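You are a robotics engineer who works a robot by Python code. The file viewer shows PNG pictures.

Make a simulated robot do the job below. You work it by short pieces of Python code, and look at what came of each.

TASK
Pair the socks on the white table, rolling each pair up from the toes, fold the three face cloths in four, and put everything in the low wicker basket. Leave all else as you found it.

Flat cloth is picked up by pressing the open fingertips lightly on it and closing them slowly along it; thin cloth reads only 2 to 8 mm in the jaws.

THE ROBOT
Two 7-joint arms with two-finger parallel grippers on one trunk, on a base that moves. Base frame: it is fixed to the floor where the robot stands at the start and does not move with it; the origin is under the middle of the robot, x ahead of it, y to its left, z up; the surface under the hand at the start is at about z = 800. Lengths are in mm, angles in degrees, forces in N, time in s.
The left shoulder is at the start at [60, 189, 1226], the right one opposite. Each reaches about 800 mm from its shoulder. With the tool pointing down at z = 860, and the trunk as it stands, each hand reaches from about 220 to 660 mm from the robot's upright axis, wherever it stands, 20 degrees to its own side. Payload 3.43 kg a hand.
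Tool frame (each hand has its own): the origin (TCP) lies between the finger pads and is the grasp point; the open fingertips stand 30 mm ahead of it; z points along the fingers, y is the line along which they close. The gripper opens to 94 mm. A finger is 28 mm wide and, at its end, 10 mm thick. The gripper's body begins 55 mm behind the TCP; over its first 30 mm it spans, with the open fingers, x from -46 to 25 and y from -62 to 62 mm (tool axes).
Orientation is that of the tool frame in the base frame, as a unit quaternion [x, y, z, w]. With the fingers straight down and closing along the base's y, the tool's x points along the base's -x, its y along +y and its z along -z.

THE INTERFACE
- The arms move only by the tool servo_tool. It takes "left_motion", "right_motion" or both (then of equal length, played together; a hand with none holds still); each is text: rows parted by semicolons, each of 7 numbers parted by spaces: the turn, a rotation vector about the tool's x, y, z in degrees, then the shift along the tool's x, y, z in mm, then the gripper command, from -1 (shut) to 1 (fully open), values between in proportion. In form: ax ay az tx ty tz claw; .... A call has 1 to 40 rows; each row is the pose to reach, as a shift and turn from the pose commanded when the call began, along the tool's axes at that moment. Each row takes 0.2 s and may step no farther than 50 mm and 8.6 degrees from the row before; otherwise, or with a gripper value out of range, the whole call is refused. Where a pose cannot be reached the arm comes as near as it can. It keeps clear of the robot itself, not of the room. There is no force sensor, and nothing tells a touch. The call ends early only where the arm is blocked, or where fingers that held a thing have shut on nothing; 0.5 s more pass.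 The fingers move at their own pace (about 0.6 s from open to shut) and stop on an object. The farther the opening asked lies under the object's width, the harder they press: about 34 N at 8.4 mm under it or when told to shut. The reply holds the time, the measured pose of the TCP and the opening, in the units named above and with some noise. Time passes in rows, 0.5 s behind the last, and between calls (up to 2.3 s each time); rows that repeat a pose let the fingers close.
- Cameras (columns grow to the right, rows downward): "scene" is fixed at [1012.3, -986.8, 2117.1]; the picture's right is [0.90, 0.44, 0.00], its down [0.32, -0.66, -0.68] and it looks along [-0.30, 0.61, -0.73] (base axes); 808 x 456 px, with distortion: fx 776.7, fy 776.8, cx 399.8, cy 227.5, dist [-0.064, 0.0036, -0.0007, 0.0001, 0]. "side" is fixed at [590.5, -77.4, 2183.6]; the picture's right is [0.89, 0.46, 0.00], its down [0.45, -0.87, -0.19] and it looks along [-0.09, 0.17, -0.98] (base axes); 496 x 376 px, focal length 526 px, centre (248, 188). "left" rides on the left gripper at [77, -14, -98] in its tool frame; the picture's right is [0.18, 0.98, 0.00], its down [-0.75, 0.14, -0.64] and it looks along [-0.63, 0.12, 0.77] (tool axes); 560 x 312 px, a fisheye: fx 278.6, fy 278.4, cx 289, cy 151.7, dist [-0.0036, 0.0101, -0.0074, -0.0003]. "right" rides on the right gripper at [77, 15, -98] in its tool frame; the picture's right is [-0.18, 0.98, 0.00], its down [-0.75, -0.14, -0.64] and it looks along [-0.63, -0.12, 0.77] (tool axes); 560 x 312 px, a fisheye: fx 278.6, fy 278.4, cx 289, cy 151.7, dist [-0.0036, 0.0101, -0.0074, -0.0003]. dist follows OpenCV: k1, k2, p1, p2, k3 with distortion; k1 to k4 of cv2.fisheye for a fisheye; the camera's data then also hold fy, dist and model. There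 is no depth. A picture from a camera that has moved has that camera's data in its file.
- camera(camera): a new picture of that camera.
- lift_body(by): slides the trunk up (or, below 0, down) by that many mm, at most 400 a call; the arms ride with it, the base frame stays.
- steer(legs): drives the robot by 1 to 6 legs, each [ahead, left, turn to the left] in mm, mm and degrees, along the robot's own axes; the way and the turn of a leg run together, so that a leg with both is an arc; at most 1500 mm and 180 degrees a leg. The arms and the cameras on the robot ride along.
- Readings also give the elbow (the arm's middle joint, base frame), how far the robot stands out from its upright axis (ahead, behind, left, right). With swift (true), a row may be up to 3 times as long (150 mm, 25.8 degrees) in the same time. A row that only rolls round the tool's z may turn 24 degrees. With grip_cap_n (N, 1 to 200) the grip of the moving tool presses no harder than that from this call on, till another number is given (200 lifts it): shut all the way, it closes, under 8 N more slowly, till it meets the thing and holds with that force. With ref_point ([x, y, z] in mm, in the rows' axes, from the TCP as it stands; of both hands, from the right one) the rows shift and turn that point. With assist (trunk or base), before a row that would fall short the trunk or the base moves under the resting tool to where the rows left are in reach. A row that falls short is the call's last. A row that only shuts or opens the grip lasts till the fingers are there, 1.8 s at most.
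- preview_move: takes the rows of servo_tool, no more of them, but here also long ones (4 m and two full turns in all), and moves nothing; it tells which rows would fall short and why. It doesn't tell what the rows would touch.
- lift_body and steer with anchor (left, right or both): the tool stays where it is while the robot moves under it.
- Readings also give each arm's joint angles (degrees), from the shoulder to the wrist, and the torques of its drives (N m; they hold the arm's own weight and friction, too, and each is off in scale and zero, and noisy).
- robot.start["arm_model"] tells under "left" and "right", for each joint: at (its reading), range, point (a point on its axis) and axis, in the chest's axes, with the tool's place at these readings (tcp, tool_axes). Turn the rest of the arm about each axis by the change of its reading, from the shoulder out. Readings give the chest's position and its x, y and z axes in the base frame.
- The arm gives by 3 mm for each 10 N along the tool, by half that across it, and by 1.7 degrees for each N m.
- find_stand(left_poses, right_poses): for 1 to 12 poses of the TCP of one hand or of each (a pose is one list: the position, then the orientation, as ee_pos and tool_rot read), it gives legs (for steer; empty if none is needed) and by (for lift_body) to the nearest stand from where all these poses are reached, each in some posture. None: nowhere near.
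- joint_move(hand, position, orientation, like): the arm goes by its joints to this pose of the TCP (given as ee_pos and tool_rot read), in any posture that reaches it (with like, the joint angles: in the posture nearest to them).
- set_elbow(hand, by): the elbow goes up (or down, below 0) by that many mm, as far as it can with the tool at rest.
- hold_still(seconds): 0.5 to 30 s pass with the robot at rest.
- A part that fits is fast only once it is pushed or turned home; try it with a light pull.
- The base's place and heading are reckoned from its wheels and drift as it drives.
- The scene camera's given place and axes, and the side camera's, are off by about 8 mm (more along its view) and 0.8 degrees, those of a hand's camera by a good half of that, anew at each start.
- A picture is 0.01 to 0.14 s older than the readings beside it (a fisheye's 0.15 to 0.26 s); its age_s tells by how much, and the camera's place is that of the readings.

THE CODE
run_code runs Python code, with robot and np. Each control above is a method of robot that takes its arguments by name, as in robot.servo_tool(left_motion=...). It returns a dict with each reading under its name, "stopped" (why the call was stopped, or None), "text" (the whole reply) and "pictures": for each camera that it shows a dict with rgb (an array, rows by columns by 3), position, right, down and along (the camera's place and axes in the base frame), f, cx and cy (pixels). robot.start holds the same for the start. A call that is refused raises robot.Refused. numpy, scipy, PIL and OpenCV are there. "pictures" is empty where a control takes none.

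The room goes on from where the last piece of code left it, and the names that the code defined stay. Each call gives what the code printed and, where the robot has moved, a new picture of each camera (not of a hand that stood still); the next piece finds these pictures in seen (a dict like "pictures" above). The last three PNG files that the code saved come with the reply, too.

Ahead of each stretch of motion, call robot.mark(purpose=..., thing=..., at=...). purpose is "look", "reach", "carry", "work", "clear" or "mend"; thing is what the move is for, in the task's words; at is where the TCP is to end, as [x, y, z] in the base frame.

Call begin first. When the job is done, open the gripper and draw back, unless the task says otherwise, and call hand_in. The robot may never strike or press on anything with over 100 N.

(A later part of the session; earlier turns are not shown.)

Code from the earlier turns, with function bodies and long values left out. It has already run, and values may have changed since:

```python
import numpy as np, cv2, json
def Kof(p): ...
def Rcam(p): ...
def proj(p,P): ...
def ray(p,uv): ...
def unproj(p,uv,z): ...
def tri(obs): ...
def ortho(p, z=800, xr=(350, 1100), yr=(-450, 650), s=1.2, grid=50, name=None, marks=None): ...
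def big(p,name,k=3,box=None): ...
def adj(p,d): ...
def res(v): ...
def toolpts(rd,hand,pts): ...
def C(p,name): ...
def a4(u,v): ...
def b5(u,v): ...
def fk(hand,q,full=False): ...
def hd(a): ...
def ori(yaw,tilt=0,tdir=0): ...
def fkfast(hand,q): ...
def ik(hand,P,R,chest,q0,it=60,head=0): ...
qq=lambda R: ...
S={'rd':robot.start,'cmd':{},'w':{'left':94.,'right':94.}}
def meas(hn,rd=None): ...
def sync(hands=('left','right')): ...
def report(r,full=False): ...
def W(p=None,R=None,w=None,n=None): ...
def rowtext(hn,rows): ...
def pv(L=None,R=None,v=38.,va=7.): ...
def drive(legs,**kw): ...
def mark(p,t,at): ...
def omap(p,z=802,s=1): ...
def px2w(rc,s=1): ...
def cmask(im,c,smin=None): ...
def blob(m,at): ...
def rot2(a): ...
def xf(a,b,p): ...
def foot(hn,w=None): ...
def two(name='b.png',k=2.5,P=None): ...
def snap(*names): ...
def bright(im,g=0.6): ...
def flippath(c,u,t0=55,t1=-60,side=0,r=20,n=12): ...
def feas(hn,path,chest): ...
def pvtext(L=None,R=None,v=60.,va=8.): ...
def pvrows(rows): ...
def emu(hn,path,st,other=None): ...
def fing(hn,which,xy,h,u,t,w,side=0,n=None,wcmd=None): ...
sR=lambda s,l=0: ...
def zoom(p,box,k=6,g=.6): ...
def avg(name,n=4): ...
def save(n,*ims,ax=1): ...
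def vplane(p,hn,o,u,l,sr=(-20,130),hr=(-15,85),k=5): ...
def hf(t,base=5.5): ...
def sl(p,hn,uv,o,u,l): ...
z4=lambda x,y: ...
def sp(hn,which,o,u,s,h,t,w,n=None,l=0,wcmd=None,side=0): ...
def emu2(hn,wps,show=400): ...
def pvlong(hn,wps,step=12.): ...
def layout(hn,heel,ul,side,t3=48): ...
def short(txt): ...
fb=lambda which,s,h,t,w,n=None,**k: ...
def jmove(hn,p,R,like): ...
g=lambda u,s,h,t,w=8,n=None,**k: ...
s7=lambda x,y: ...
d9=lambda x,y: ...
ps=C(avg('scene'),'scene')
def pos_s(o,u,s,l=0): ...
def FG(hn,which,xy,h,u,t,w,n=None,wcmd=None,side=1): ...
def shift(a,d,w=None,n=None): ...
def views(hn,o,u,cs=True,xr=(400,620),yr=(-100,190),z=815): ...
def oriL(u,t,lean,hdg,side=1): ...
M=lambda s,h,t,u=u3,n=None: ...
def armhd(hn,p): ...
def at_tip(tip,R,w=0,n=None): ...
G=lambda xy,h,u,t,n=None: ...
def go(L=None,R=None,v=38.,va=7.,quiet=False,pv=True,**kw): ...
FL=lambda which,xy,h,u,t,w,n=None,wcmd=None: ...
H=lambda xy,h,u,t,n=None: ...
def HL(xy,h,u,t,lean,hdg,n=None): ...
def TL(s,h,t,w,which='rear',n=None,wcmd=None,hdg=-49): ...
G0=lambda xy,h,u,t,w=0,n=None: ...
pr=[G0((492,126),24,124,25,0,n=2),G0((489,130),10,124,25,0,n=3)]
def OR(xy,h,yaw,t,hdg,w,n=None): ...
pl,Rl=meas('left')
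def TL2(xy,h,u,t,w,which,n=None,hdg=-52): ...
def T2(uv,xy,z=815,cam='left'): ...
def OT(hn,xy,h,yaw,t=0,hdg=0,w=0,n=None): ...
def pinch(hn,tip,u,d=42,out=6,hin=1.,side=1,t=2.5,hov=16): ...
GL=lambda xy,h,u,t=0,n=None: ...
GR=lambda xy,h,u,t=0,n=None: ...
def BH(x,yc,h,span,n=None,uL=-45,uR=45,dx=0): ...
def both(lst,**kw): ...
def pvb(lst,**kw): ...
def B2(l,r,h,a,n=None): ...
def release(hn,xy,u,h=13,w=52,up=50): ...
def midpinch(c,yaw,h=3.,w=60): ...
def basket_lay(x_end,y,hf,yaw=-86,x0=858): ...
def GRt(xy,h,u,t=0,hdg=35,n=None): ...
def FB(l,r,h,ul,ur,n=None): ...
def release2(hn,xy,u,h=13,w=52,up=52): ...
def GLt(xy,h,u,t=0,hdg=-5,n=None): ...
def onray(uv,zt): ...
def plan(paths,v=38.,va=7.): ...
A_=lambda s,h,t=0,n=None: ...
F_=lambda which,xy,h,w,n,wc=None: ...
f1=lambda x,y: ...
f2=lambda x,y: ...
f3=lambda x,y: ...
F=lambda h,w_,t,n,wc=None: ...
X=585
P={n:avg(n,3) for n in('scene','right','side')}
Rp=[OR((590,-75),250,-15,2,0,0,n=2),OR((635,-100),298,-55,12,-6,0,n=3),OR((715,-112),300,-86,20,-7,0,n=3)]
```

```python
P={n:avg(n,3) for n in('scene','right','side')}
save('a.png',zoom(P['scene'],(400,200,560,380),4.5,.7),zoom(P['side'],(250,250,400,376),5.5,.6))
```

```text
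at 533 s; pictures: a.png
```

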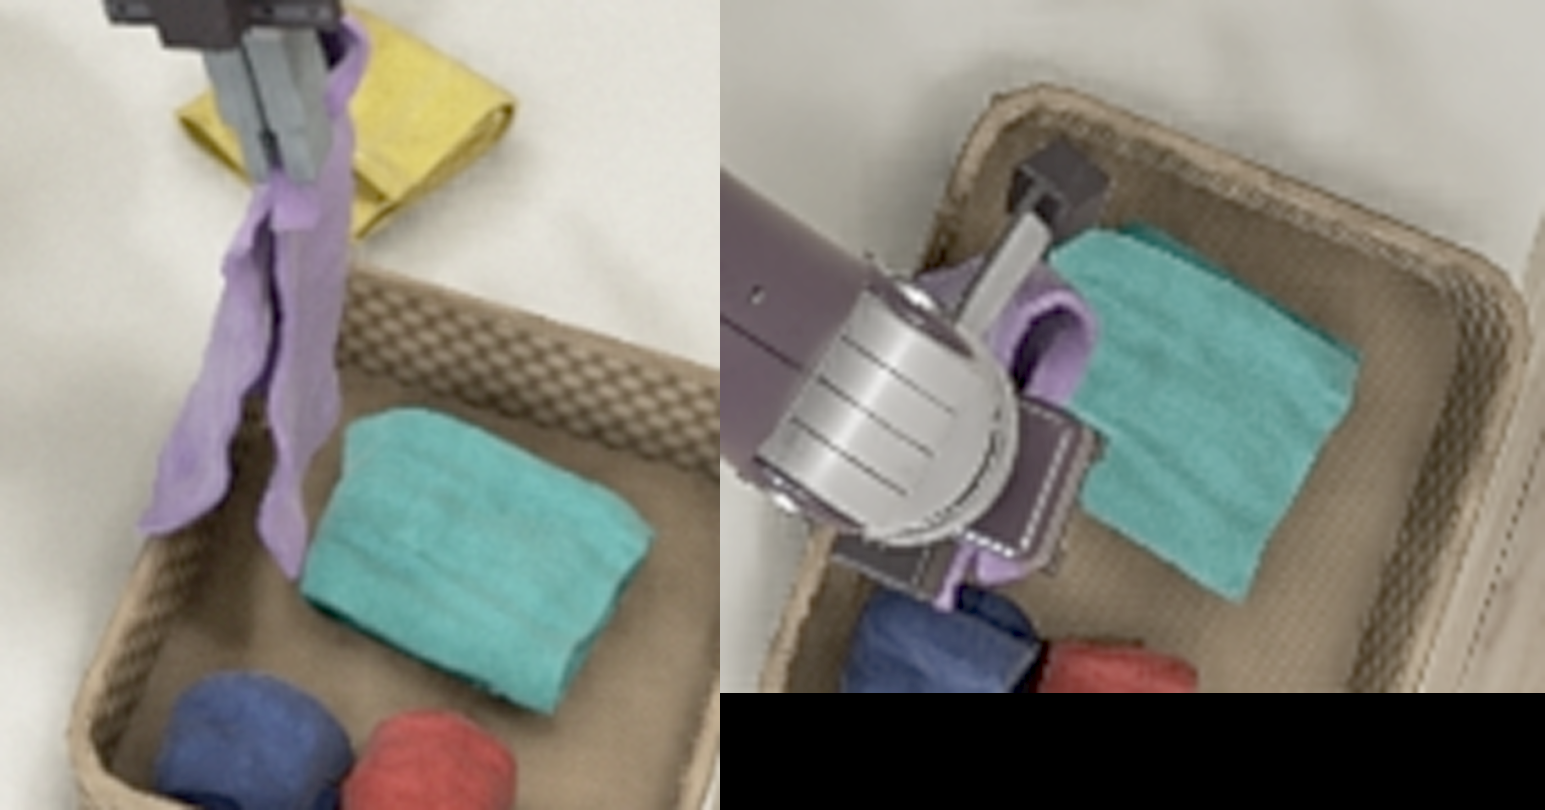

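```python
Y0=-92
Rp=[OR((768,Y0),292,-86,22,-4,0,n=2),OR((762,Y0),240,-86,18,-4,0,n=3),OR((700,Y0-3),222,-86,12,-5,0,n=2),OR((640,Y0-8),175,-86,4,-6,0,n=2),OR((590,Y0-12),112,-86,0,0,0,n=3),OR((545,Y0-16),72,-86,0,0,0,n=3),OR((490,Y0-20),66,-86,0,0,0,n=4)]
print(pvtext(R=Rp,va=8.4))
mark('mend','purple face cloth',Rp[-1]['p'])
r=go(R=Rp,va=8.4)
P={n:avg(n,3) for n in('scene','right','side')}
k=dict(xr=(440,720),yr=(-220,10),s=2.8,grid=20)
save('a.png',zoom(P['scene'],(330,240,480,370),5.5,.7),bright(ortho(C(P['side'],'side'),z=804,**k),.6))
save('b.png',zoom(P['right'],(0,0,560,312),1.6,.6),bright(ortho(P['right'],z=809,marks=foot('right'),**k),.6))
```

```text
(19 rows) every row is in reach
t 537.2 stopped: None base [234.3, 128.5, -0.3] chest z 1206.8
  left [665.2 230.5 938. ] dev [ 0.2  0.5 -0.3] 0.1 w 49.0 q [-13, 40, 17, 103, 0, 20, -5] tq [-1.66, -13.62, -7.29, -2.61]
  right [ 490.8 -112.4  899.4] dev [ 0.8 -0.4  0.1] 0.2 w 6.1 q [15, 20, 51, 119, -1, -10, 71] tq [-0.01, -7.42, -5.37, -0.39]
at 537 s; pictures: scene, right, side, a.png, b.png
```

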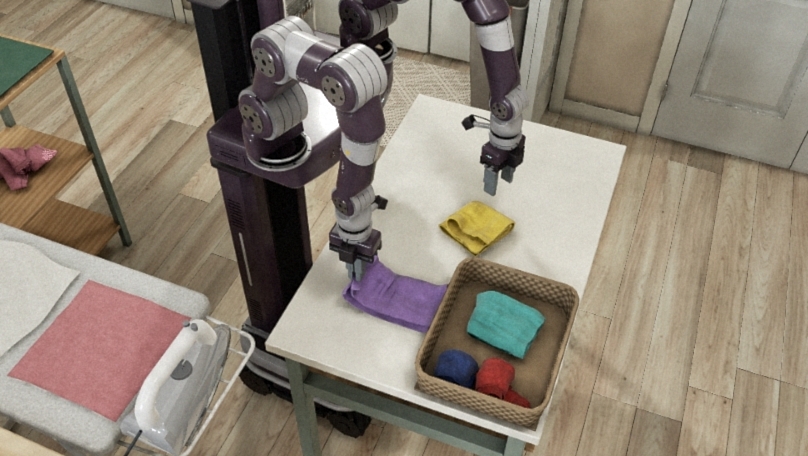

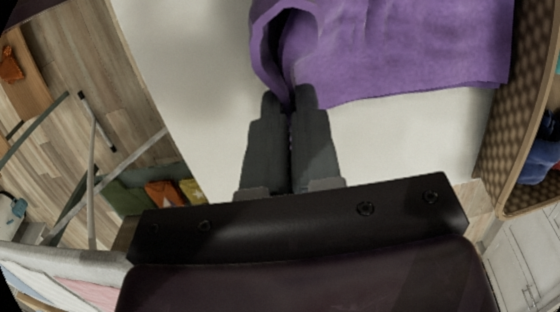

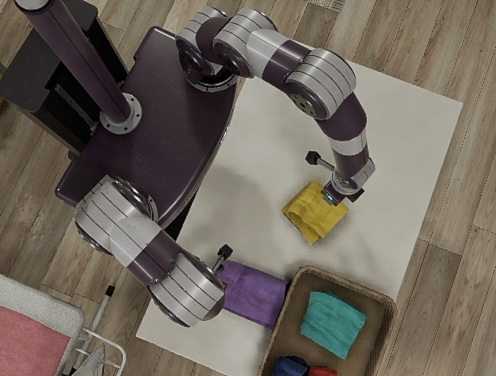

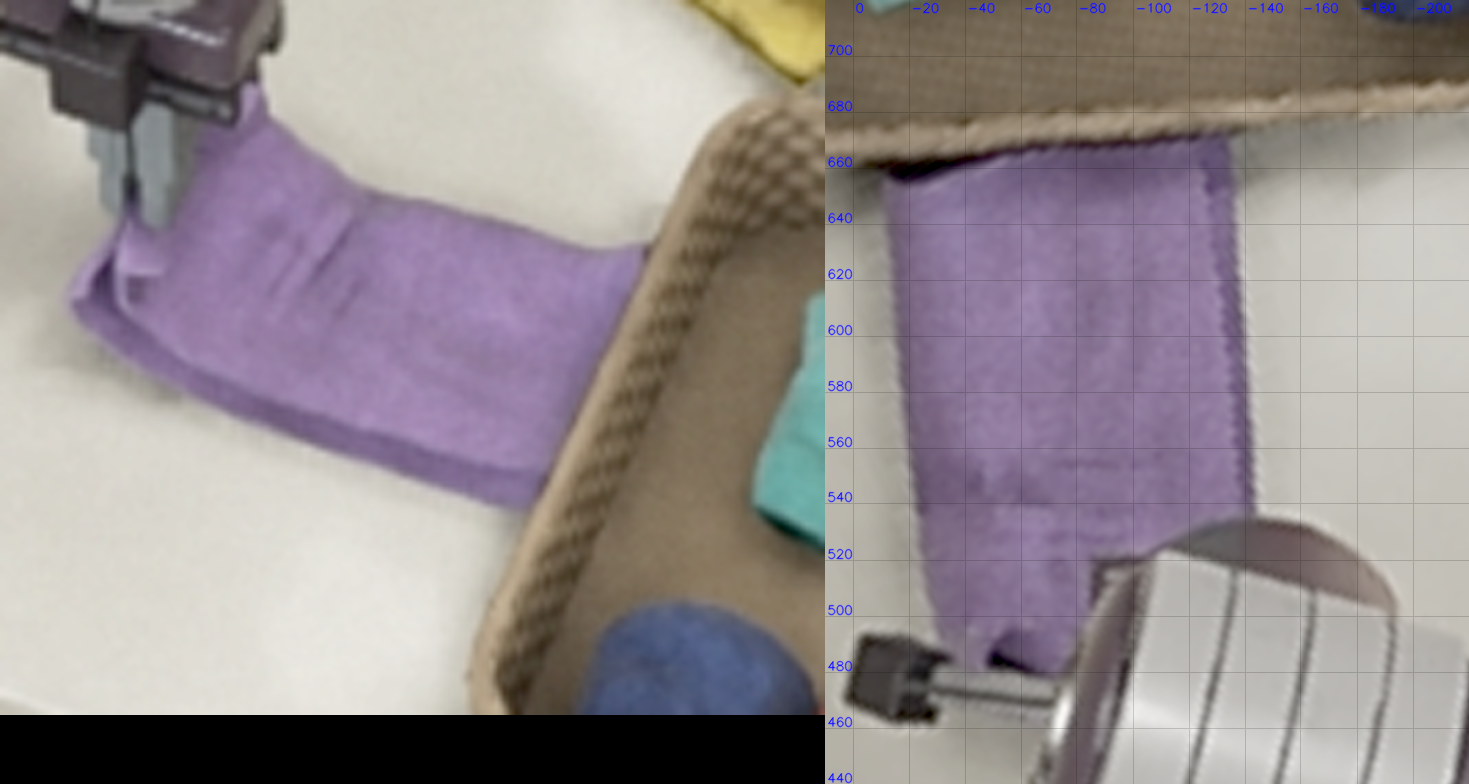

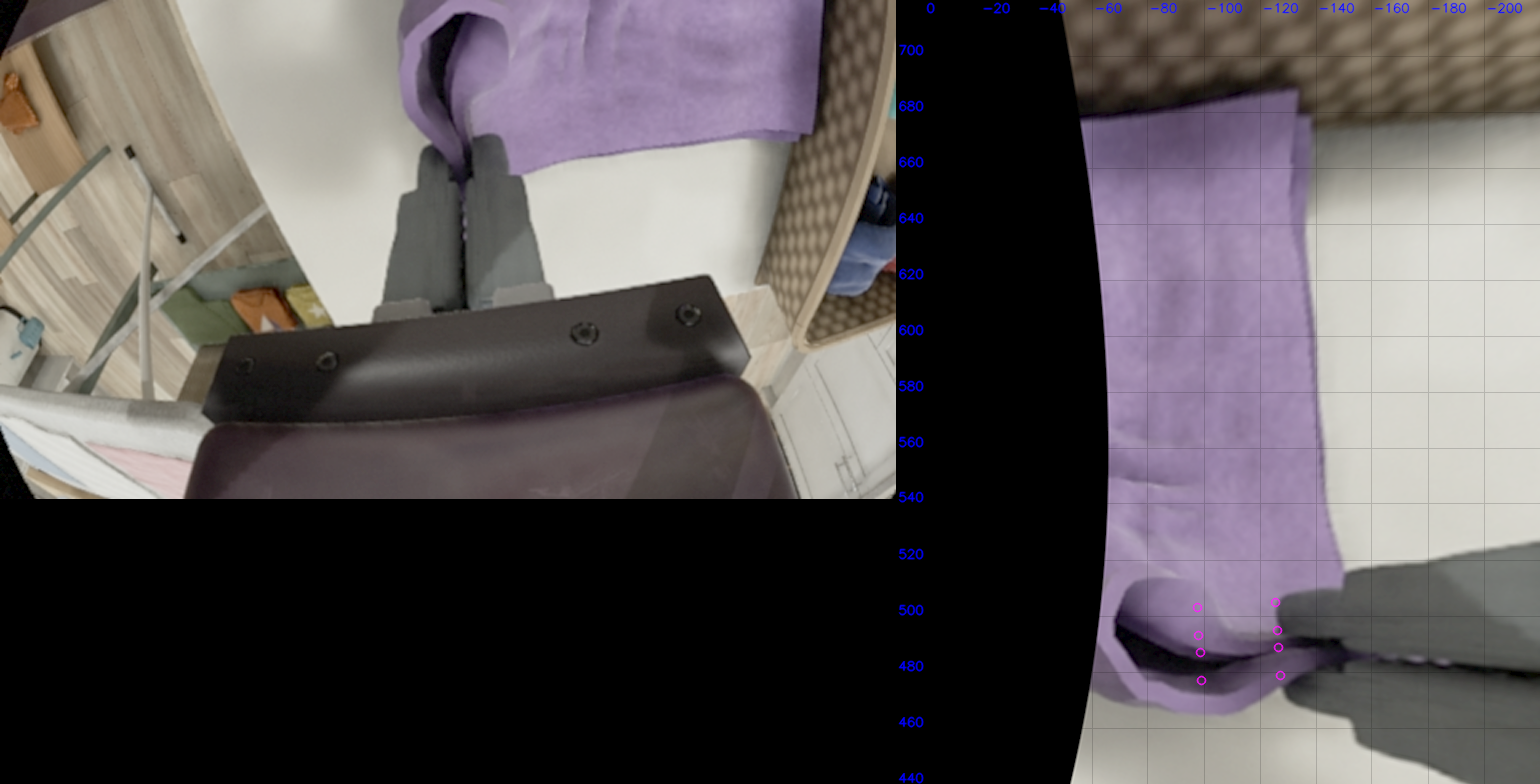

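```python
Rp=[OR((487,-112),100,-85,0,0,0,n=3),OR((497,-110),121,-84,0,0,0,n=2),OR((540,-104),104,-84,0,0,0,n=3),OR((572,-100),70,-84,0,0,0,n=3)]
print(pvtext(R=Rp,va=8.4))
mark('work','purple face cloth',Rp[-1]['p'])
r=go(R=Rp,va=8.4)
P={n:avg(n,3) for n in('scene','right','side')}
k=dict(xr=(460,700),yr=(-200,10),s=3,grid=20)
save('a.png',zoom(P['scene'],(340,240,470,360),6,.7),bright(ortho(C(P['side'],'side'),z=804,**k),.6))
save('b.png',zoom(P['right'],(0,0,560,312),1.6,.6),bright(ortho(P['right'],z=809,marks=foot('right'),**k),.6))
```

```text
(11 rows) every row is in reach
t 539.9 stopped: None base [234.3, 128.5, -0.3] chest z 1214.1
  left [665.5 230.5 937.8] dev [ 0.5  0.5 -0.5] 0.1 w 49.0 q [-13, 40, 20, 101, 0, 20, -5] tq [-1.65, -14.51, -7.44, -2.41]
  right [572.4 -99.9 903.3] dev [ 0.4  0.1 -0. ] 0.2 w 6.1 q [8, 29, 40, 109, 2, 2, 74] tq [-0.2, -10.31, -6.13, -1.91]
at 540 s; pictures: scene, right, side, a.png, b.png
```

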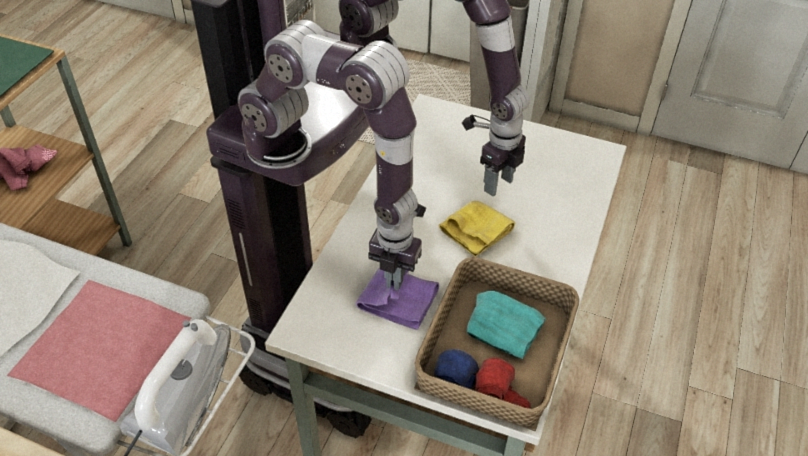

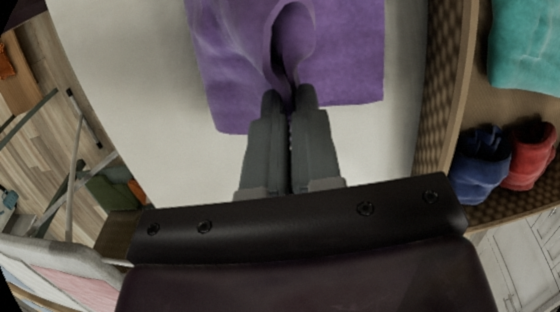

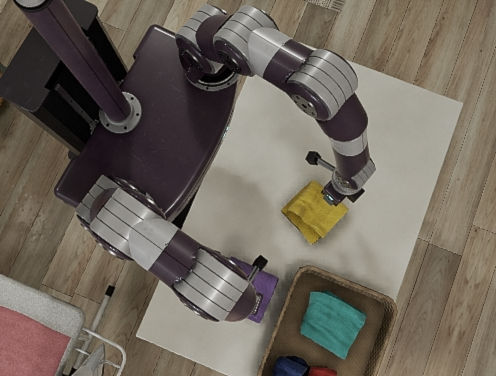

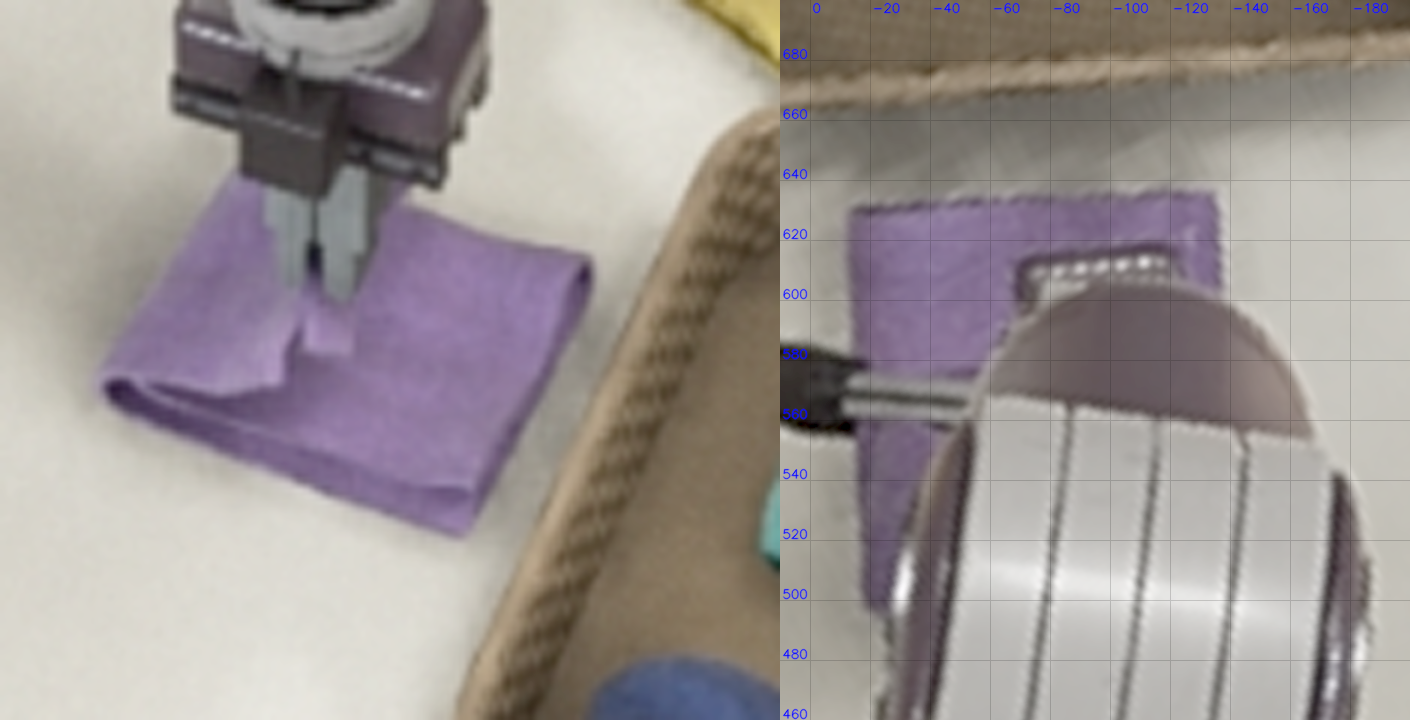

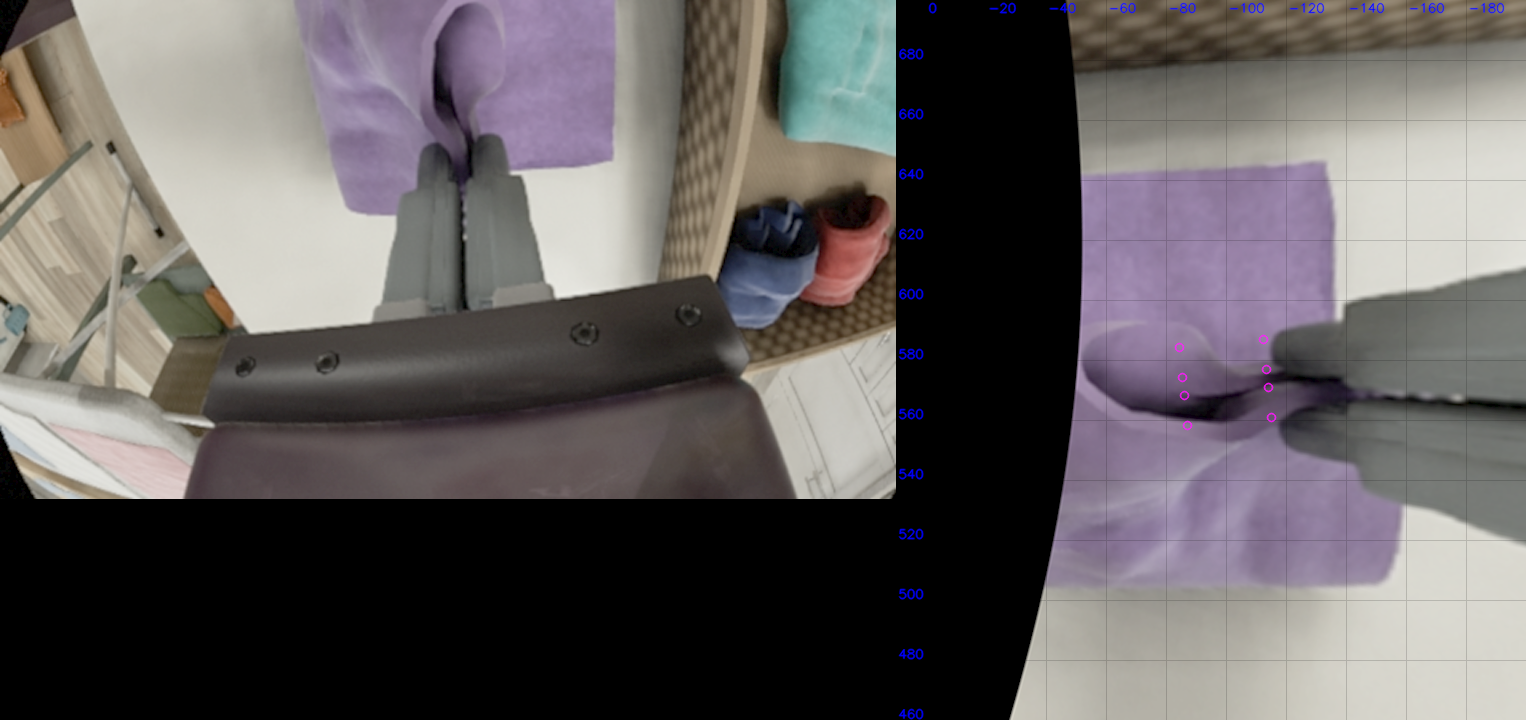

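```python
import inspect
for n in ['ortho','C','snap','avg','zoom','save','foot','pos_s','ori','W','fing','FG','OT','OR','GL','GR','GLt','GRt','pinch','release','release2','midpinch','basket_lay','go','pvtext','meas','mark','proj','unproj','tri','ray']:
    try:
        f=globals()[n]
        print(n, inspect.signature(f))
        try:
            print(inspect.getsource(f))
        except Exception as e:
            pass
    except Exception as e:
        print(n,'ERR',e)
print(type(S), S if isinstance(S,dict) and len(str(S))<1500 else '')
```

```text
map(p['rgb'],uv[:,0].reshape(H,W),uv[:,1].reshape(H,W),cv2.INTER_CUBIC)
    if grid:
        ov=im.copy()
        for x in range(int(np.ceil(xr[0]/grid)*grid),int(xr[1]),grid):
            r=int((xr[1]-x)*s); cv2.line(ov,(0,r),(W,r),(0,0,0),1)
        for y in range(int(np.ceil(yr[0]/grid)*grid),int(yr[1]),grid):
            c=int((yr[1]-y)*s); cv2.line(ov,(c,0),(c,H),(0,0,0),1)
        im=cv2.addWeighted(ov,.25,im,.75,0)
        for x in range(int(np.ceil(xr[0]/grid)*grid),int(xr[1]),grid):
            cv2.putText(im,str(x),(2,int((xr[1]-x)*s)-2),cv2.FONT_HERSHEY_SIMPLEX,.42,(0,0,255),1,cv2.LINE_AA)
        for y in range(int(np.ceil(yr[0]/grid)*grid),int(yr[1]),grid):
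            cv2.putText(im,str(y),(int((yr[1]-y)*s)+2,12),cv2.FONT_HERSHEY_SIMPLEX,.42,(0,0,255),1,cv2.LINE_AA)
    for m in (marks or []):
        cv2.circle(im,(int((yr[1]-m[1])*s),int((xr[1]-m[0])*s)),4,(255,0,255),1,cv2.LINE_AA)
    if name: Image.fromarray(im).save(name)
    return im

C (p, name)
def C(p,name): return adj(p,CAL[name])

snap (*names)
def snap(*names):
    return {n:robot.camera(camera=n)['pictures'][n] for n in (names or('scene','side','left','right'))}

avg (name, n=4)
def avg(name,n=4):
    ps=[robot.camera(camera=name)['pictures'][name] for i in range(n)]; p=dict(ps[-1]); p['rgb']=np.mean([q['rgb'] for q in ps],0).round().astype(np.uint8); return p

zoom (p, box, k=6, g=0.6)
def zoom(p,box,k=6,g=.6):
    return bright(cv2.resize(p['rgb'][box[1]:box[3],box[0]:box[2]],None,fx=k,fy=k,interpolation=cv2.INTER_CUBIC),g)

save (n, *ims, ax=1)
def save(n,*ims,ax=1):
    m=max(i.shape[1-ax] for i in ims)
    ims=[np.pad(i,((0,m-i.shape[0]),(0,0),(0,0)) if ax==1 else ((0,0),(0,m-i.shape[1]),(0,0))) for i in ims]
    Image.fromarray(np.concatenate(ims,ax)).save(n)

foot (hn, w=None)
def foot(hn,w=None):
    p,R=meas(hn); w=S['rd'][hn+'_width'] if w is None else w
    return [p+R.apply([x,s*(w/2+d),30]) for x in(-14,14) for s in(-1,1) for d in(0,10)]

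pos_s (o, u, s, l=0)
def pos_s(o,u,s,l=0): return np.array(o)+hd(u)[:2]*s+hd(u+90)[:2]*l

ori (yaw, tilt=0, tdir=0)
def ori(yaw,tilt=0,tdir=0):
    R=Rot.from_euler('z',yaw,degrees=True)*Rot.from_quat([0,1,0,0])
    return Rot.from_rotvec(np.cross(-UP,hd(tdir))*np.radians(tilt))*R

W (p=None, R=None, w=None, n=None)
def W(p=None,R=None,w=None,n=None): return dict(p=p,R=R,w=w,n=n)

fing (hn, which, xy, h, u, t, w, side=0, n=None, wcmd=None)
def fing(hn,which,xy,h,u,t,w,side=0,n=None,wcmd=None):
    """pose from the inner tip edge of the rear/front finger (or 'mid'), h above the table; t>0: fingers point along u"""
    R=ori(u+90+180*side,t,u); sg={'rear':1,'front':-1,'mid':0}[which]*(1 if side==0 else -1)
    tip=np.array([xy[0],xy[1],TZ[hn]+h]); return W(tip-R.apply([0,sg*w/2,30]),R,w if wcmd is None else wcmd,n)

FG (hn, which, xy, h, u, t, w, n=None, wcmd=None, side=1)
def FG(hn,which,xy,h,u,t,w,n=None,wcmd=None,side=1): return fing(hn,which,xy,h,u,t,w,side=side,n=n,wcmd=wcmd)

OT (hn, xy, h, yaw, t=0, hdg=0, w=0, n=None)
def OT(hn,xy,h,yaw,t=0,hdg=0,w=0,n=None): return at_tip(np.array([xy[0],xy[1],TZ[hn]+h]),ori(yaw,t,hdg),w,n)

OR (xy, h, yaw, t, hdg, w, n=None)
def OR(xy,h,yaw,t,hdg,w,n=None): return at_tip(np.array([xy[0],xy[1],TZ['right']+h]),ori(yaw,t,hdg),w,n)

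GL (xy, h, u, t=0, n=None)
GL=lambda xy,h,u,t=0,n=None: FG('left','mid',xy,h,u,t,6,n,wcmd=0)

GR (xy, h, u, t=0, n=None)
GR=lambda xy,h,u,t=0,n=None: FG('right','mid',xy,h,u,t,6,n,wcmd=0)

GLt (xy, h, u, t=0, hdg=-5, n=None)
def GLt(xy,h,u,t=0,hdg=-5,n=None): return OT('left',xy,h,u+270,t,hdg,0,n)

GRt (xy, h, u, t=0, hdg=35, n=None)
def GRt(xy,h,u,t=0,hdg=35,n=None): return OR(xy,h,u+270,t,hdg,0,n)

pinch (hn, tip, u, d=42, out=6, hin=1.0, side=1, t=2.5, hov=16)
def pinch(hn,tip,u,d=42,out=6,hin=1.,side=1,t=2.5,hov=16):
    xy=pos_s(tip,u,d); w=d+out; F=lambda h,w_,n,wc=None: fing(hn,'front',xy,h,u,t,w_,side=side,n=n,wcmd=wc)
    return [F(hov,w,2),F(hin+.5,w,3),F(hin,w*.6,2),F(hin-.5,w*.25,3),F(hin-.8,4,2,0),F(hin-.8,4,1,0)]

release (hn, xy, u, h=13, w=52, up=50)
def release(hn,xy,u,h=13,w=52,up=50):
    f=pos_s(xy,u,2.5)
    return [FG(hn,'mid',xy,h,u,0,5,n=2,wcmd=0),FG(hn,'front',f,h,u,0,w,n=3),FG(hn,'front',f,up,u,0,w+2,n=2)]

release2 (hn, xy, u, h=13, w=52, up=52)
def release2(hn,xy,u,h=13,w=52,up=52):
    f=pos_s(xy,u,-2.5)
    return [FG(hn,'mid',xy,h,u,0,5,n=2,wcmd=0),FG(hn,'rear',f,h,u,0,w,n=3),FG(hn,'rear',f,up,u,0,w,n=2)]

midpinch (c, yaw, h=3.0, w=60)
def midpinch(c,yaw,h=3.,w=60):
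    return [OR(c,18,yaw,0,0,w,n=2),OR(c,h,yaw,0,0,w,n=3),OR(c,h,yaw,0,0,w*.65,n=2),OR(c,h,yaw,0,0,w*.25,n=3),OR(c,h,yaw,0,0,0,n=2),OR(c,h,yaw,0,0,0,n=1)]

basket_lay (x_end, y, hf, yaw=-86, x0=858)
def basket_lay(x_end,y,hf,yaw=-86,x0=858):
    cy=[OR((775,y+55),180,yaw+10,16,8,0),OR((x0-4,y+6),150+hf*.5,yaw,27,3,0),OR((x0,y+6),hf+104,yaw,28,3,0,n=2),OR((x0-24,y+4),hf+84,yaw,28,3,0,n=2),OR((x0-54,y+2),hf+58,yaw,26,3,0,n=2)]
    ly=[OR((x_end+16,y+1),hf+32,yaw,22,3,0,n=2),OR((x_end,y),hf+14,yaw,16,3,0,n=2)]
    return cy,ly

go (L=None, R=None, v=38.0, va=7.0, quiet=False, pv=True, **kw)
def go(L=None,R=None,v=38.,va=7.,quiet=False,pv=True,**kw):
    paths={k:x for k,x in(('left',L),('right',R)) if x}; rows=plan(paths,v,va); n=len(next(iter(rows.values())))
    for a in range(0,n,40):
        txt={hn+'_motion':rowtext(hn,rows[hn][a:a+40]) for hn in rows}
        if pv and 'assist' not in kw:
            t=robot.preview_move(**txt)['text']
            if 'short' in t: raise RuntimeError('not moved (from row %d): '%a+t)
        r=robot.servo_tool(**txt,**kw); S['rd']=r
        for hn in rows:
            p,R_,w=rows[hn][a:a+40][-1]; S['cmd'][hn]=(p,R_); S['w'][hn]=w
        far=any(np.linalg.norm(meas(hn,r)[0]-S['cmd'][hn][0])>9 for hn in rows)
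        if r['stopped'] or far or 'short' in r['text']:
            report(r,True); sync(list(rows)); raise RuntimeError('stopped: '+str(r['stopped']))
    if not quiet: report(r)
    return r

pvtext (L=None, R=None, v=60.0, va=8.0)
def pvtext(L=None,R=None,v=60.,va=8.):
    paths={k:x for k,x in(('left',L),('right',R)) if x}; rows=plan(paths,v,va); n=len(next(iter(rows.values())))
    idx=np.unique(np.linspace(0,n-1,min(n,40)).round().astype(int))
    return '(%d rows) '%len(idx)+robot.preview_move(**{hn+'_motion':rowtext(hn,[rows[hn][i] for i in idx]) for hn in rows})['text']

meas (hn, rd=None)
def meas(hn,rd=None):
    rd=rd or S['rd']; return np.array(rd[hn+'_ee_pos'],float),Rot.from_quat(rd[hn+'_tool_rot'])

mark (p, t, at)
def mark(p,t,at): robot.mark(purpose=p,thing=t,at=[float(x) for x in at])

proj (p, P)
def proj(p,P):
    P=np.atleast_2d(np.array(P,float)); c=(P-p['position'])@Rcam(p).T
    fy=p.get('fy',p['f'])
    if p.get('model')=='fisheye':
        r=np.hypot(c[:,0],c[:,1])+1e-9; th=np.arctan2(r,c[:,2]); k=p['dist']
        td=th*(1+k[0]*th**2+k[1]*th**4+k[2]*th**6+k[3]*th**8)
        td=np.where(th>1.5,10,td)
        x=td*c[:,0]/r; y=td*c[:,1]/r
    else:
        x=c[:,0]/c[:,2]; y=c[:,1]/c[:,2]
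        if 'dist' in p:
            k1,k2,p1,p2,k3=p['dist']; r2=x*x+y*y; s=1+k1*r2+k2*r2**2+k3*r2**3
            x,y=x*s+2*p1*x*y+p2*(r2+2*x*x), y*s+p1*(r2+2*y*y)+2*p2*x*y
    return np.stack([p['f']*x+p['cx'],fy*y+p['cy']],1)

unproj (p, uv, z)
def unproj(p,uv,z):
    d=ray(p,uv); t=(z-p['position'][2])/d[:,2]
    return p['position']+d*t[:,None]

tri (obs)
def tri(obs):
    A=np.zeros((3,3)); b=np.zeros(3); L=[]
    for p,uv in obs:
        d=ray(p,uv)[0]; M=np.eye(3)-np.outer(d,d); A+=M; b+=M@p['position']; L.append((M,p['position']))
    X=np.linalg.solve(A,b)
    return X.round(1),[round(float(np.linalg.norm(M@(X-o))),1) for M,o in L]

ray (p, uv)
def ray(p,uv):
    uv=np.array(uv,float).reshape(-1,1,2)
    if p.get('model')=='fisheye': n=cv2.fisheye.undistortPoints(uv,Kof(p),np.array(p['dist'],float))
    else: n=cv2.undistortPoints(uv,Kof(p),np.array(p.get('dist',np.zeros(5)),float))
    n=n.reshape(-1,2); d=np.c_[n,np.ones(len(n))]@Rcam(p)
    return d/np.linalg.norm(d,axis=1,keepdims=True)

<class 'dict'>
at 540 s; pictures: none, as the robot has not moved
```

```python
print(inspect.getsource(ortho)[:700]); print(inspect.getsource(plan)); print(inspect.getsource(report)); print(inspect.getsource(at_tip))
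ps=avg('side',4); pc=avg('scene',4); pr=avg('right',2); pl=avg('left',2)
o1=ortho(C(ps,'side'),803,(400,950),(-300,350),1.4,50)
o2=ortho(C(pc,'scene'),803,(400,950),(-300,350),1.4,50)
save('a.png',o1,o2)
save('b.png',cv2.resize(pr['rgb'],None,fx=1.6,fy=1.6),cv2.resize(pl['rgb'],None,fx=1.6,fy=1.6))
save('c.png',cv2.resize(pc['rgb'],None,fx=1.8,fy=1.8))
```

```text
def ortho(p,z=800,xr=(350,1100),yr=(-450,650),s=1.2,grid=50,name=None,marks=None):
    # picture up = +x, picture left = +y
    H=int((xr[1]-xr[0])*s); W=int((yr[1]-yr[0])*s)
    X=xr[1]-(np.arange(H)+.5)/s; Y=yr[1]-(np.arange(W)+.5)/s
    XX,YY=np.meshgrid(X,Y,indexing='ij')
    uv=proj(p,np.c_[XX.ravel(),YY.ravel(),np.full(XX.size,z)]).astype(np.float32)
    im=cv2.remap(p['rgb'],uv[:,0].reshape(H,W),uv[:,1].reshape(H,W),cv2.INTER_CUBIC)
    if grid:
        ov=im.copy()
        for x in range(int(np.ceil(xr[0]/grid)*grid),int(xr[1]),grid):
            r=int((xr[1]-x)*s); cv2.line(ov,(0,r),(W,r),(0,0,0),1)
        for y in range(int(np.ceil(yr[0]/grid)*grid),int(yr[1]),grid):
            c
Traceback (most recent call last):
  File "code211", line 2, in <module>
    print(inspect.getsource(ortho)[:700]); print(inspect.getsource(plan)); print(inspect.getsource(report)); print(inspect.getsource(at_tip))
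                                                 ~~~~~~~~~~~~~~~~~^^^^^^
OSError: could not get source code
at 540 s; pictures: none, as the robot has not moved
```

```python
ps=avg('side',4); pc=avg('scene',4); pr=avg('right',2); pl=avg('left',2)
o1=ortho(C(ps,'side'),803,(400,950),(-300,350),1.4,50)
o2=ortho(C(pc,'scene'),803,(400,950),(-300,350),1.4,50)
save('a.png',o1,o2)
save('b.png',cv2.resize(pr['rgb'],None,fx=1.6,fy=1.6),cv2.resize(pl['rgb'],None,fx=1.6,fy=1.6))
save('c.png',cv2.resize(pc['rgb'],None,fx=1.8,fy=1.8))
print(meas('right')[0],S['rd']['right_width'])
```

```text
[572.4 -99.9 903.3] 6.1
at 540 s; pictures: a.png, b.png, c.png
```

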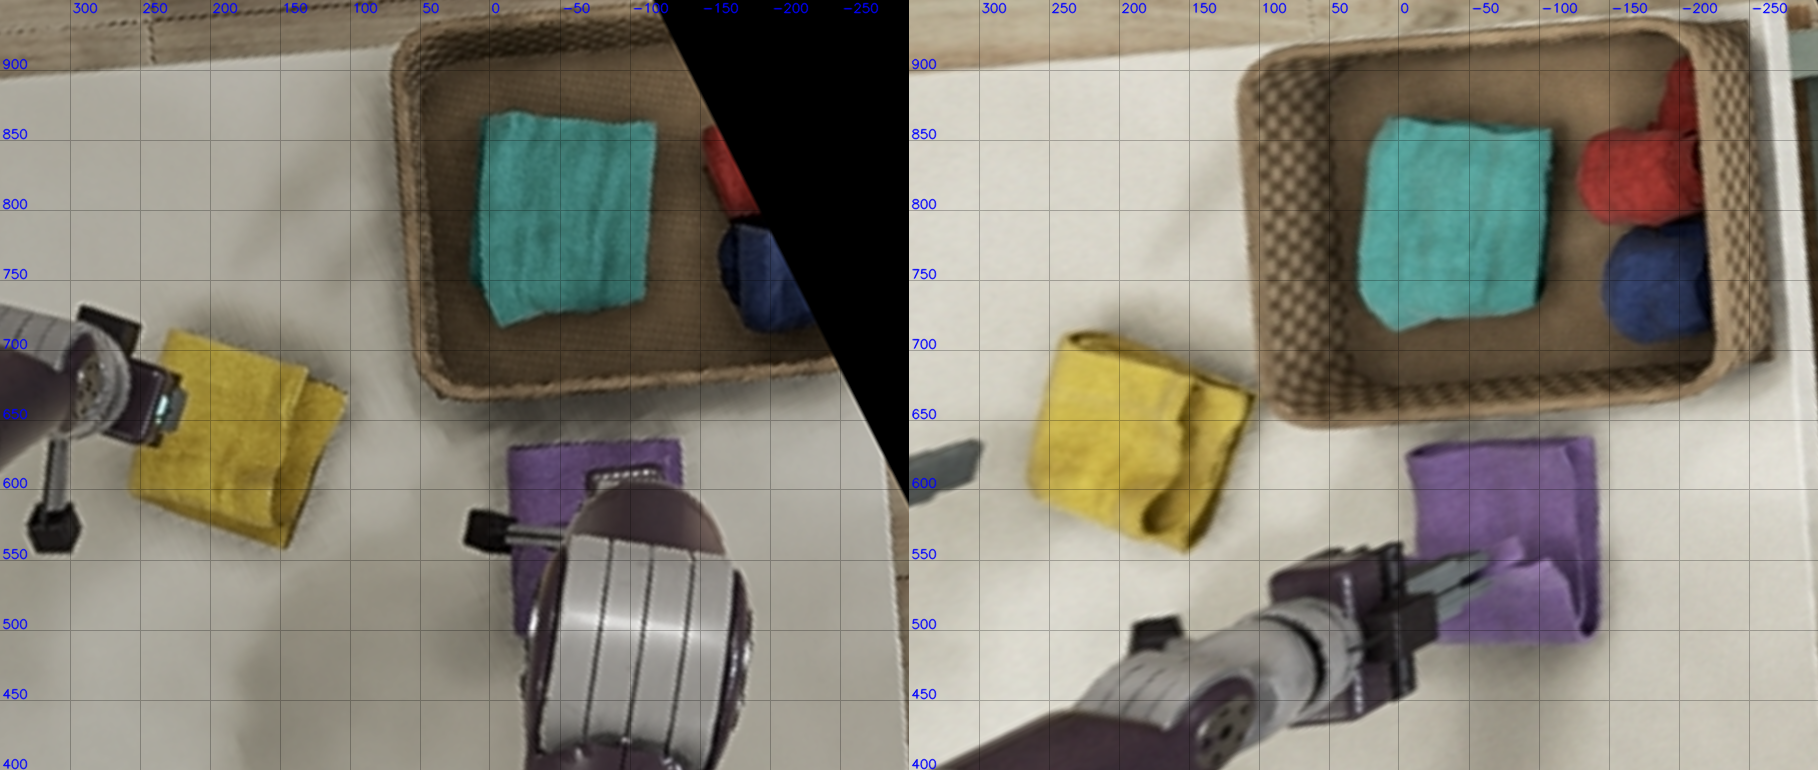

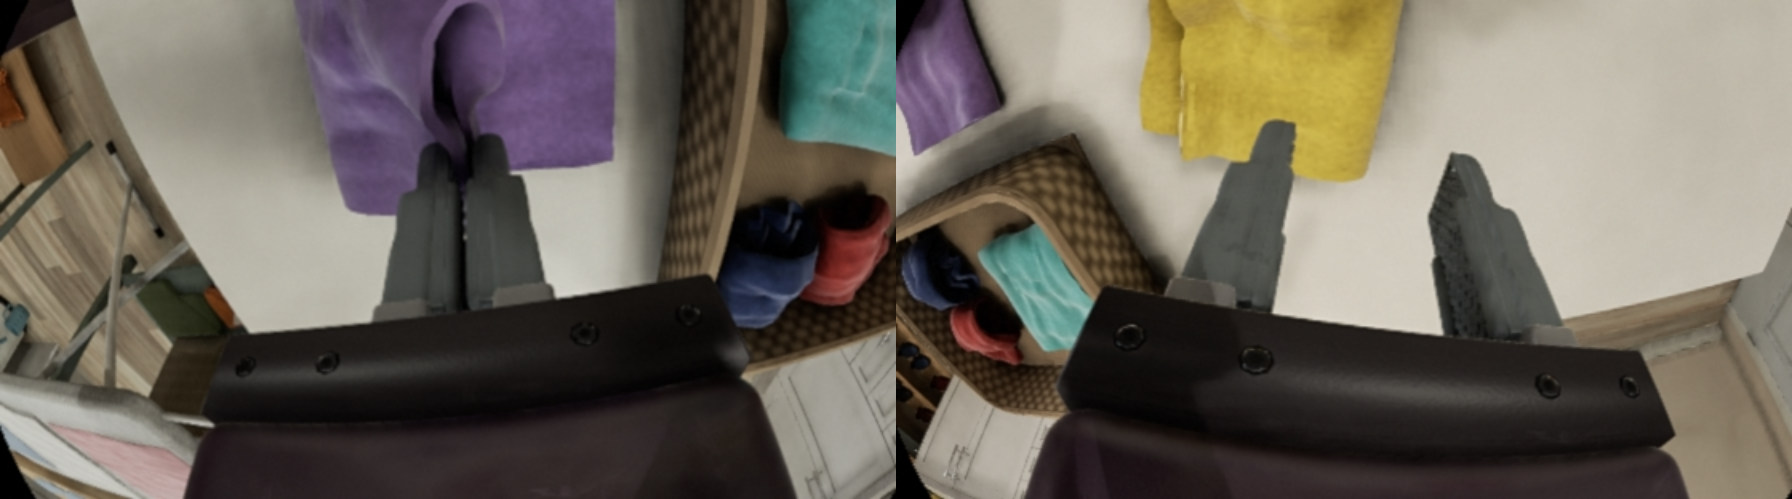

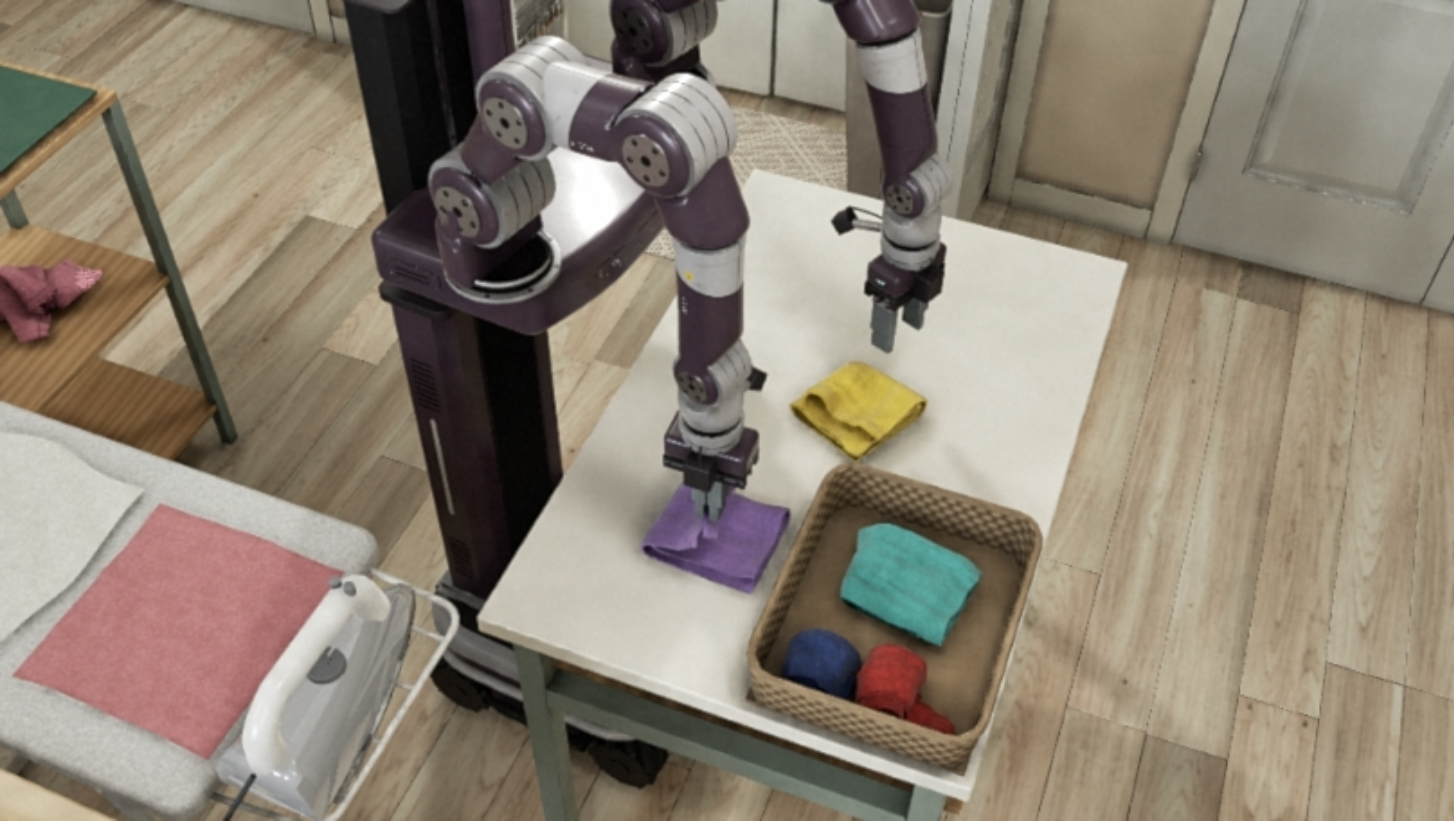

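```python
mark('work','purple face cloth',(622,-90,849))
go(R=[OR((603,-94),44,-85,0,0,0,n=2),OR((622,-90),17,-86,0,0,0,n=2)])
ps=avg('side',3); pc=avg('scene',3); pr=avg('right',2)
o2=ortho(C(pc,'scene'),806,(450,720),(-200,50),2.6,50)
save('a.png',o2,cv2.resize(pr['rgb'],None,fx=2,fy=2))
```

```text
t 541.2 stopped: None base [234.3, 128.5, -0.3] chest z 1214.1
  left [665.4 230.6 937.9] dev [ 0.4  0.6 -0.4] 0.1 w 49.0 q [-13, 40, 20, 101, 0, 20, -5] tq [-1.48, -13.81, -7.75, -2.3]
  right [623.1 -89.2 851.2] dev [1.1 0.8 0.9] 0.3 w 6.1 q [5, 43, 37, 94, -1, 6, 82] tq [0.46, -12.26, -5.99, -1.24]
at 541 s; pictures: scene, right, side, a.png
```

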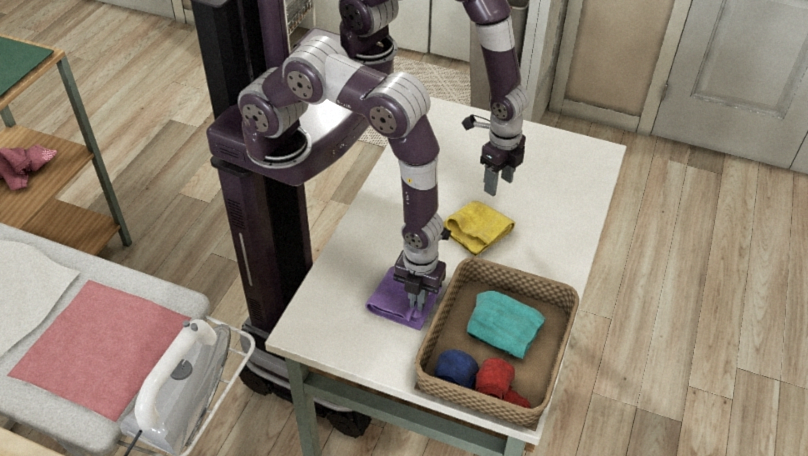

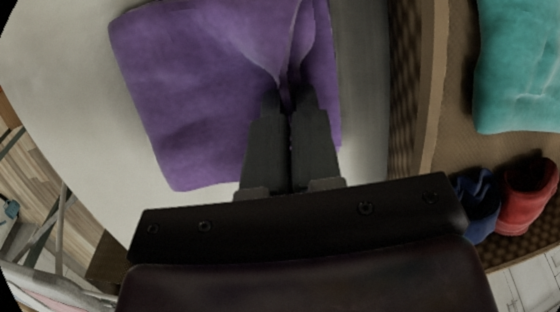

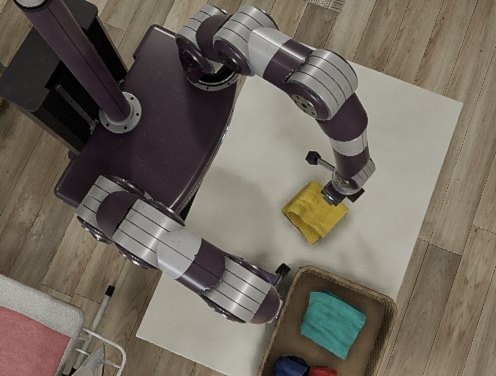

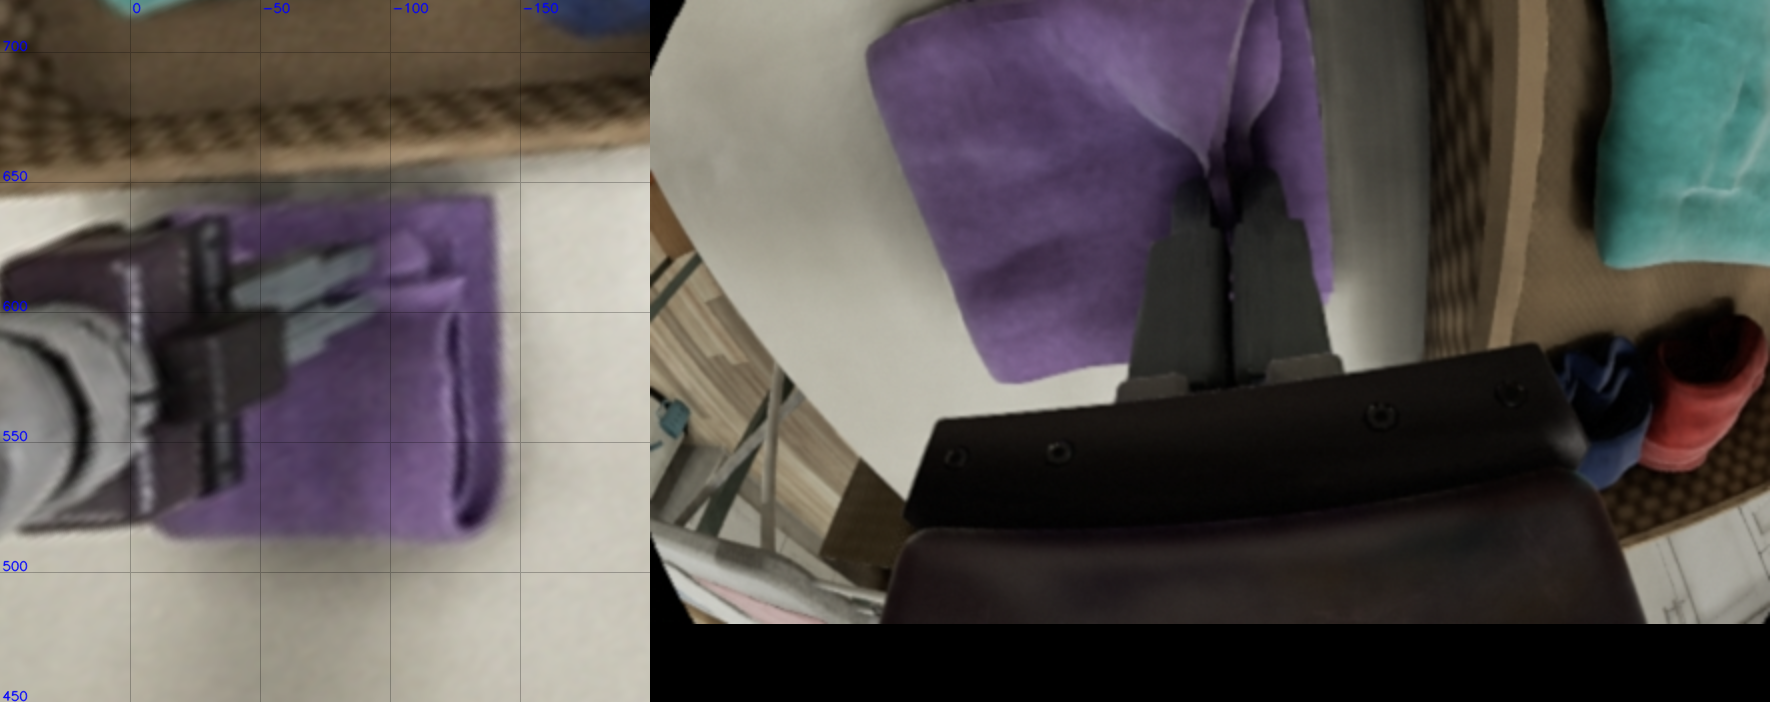

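```python
mark('clear','purple face cloth',(630,-90,880))
u=4  # yaw -86 = u+270
go(R=[FG('right','mid',(622,-90),14,u,0,6,n=1,wcmd=0),FG('right','rear',(619,-90),14,u,0,27,n=3),FG('right','rear',(620,-90),50,u,0,27,n=2)])
ps=avg('side',3); pc=avg('scene',3); pr=avg('right',2)
o2=ortho(C(pc,'scene'),806,(450,720),(-200,50),2.6,50)
save('a.png',o2,cv2.resize(pr['rgb'],None,fx=2,fy=2))
```

```text
t 542.9 stopped: None base [234.3, 128.5, -0.3] chest z 1214.0
  left [665.1 230.7 938. ] dev [ 0.1  0.7 -0.3] 0.1 w 49.0 q [-13, 40, 20, 101, 0, 20, -5] tq [-1.4, -13.67, -7.52, -2.72]
  right [633.4 -88.6 883.8] dev [-0.1  0.5  0.5] 0.3 w 27.0 q [5, 38, 35, 97, 1, 10, 80] tq [0.26, -11.27, -6.54, -2.25]
at 543 s; pictures: scene, right, side, a.png
```

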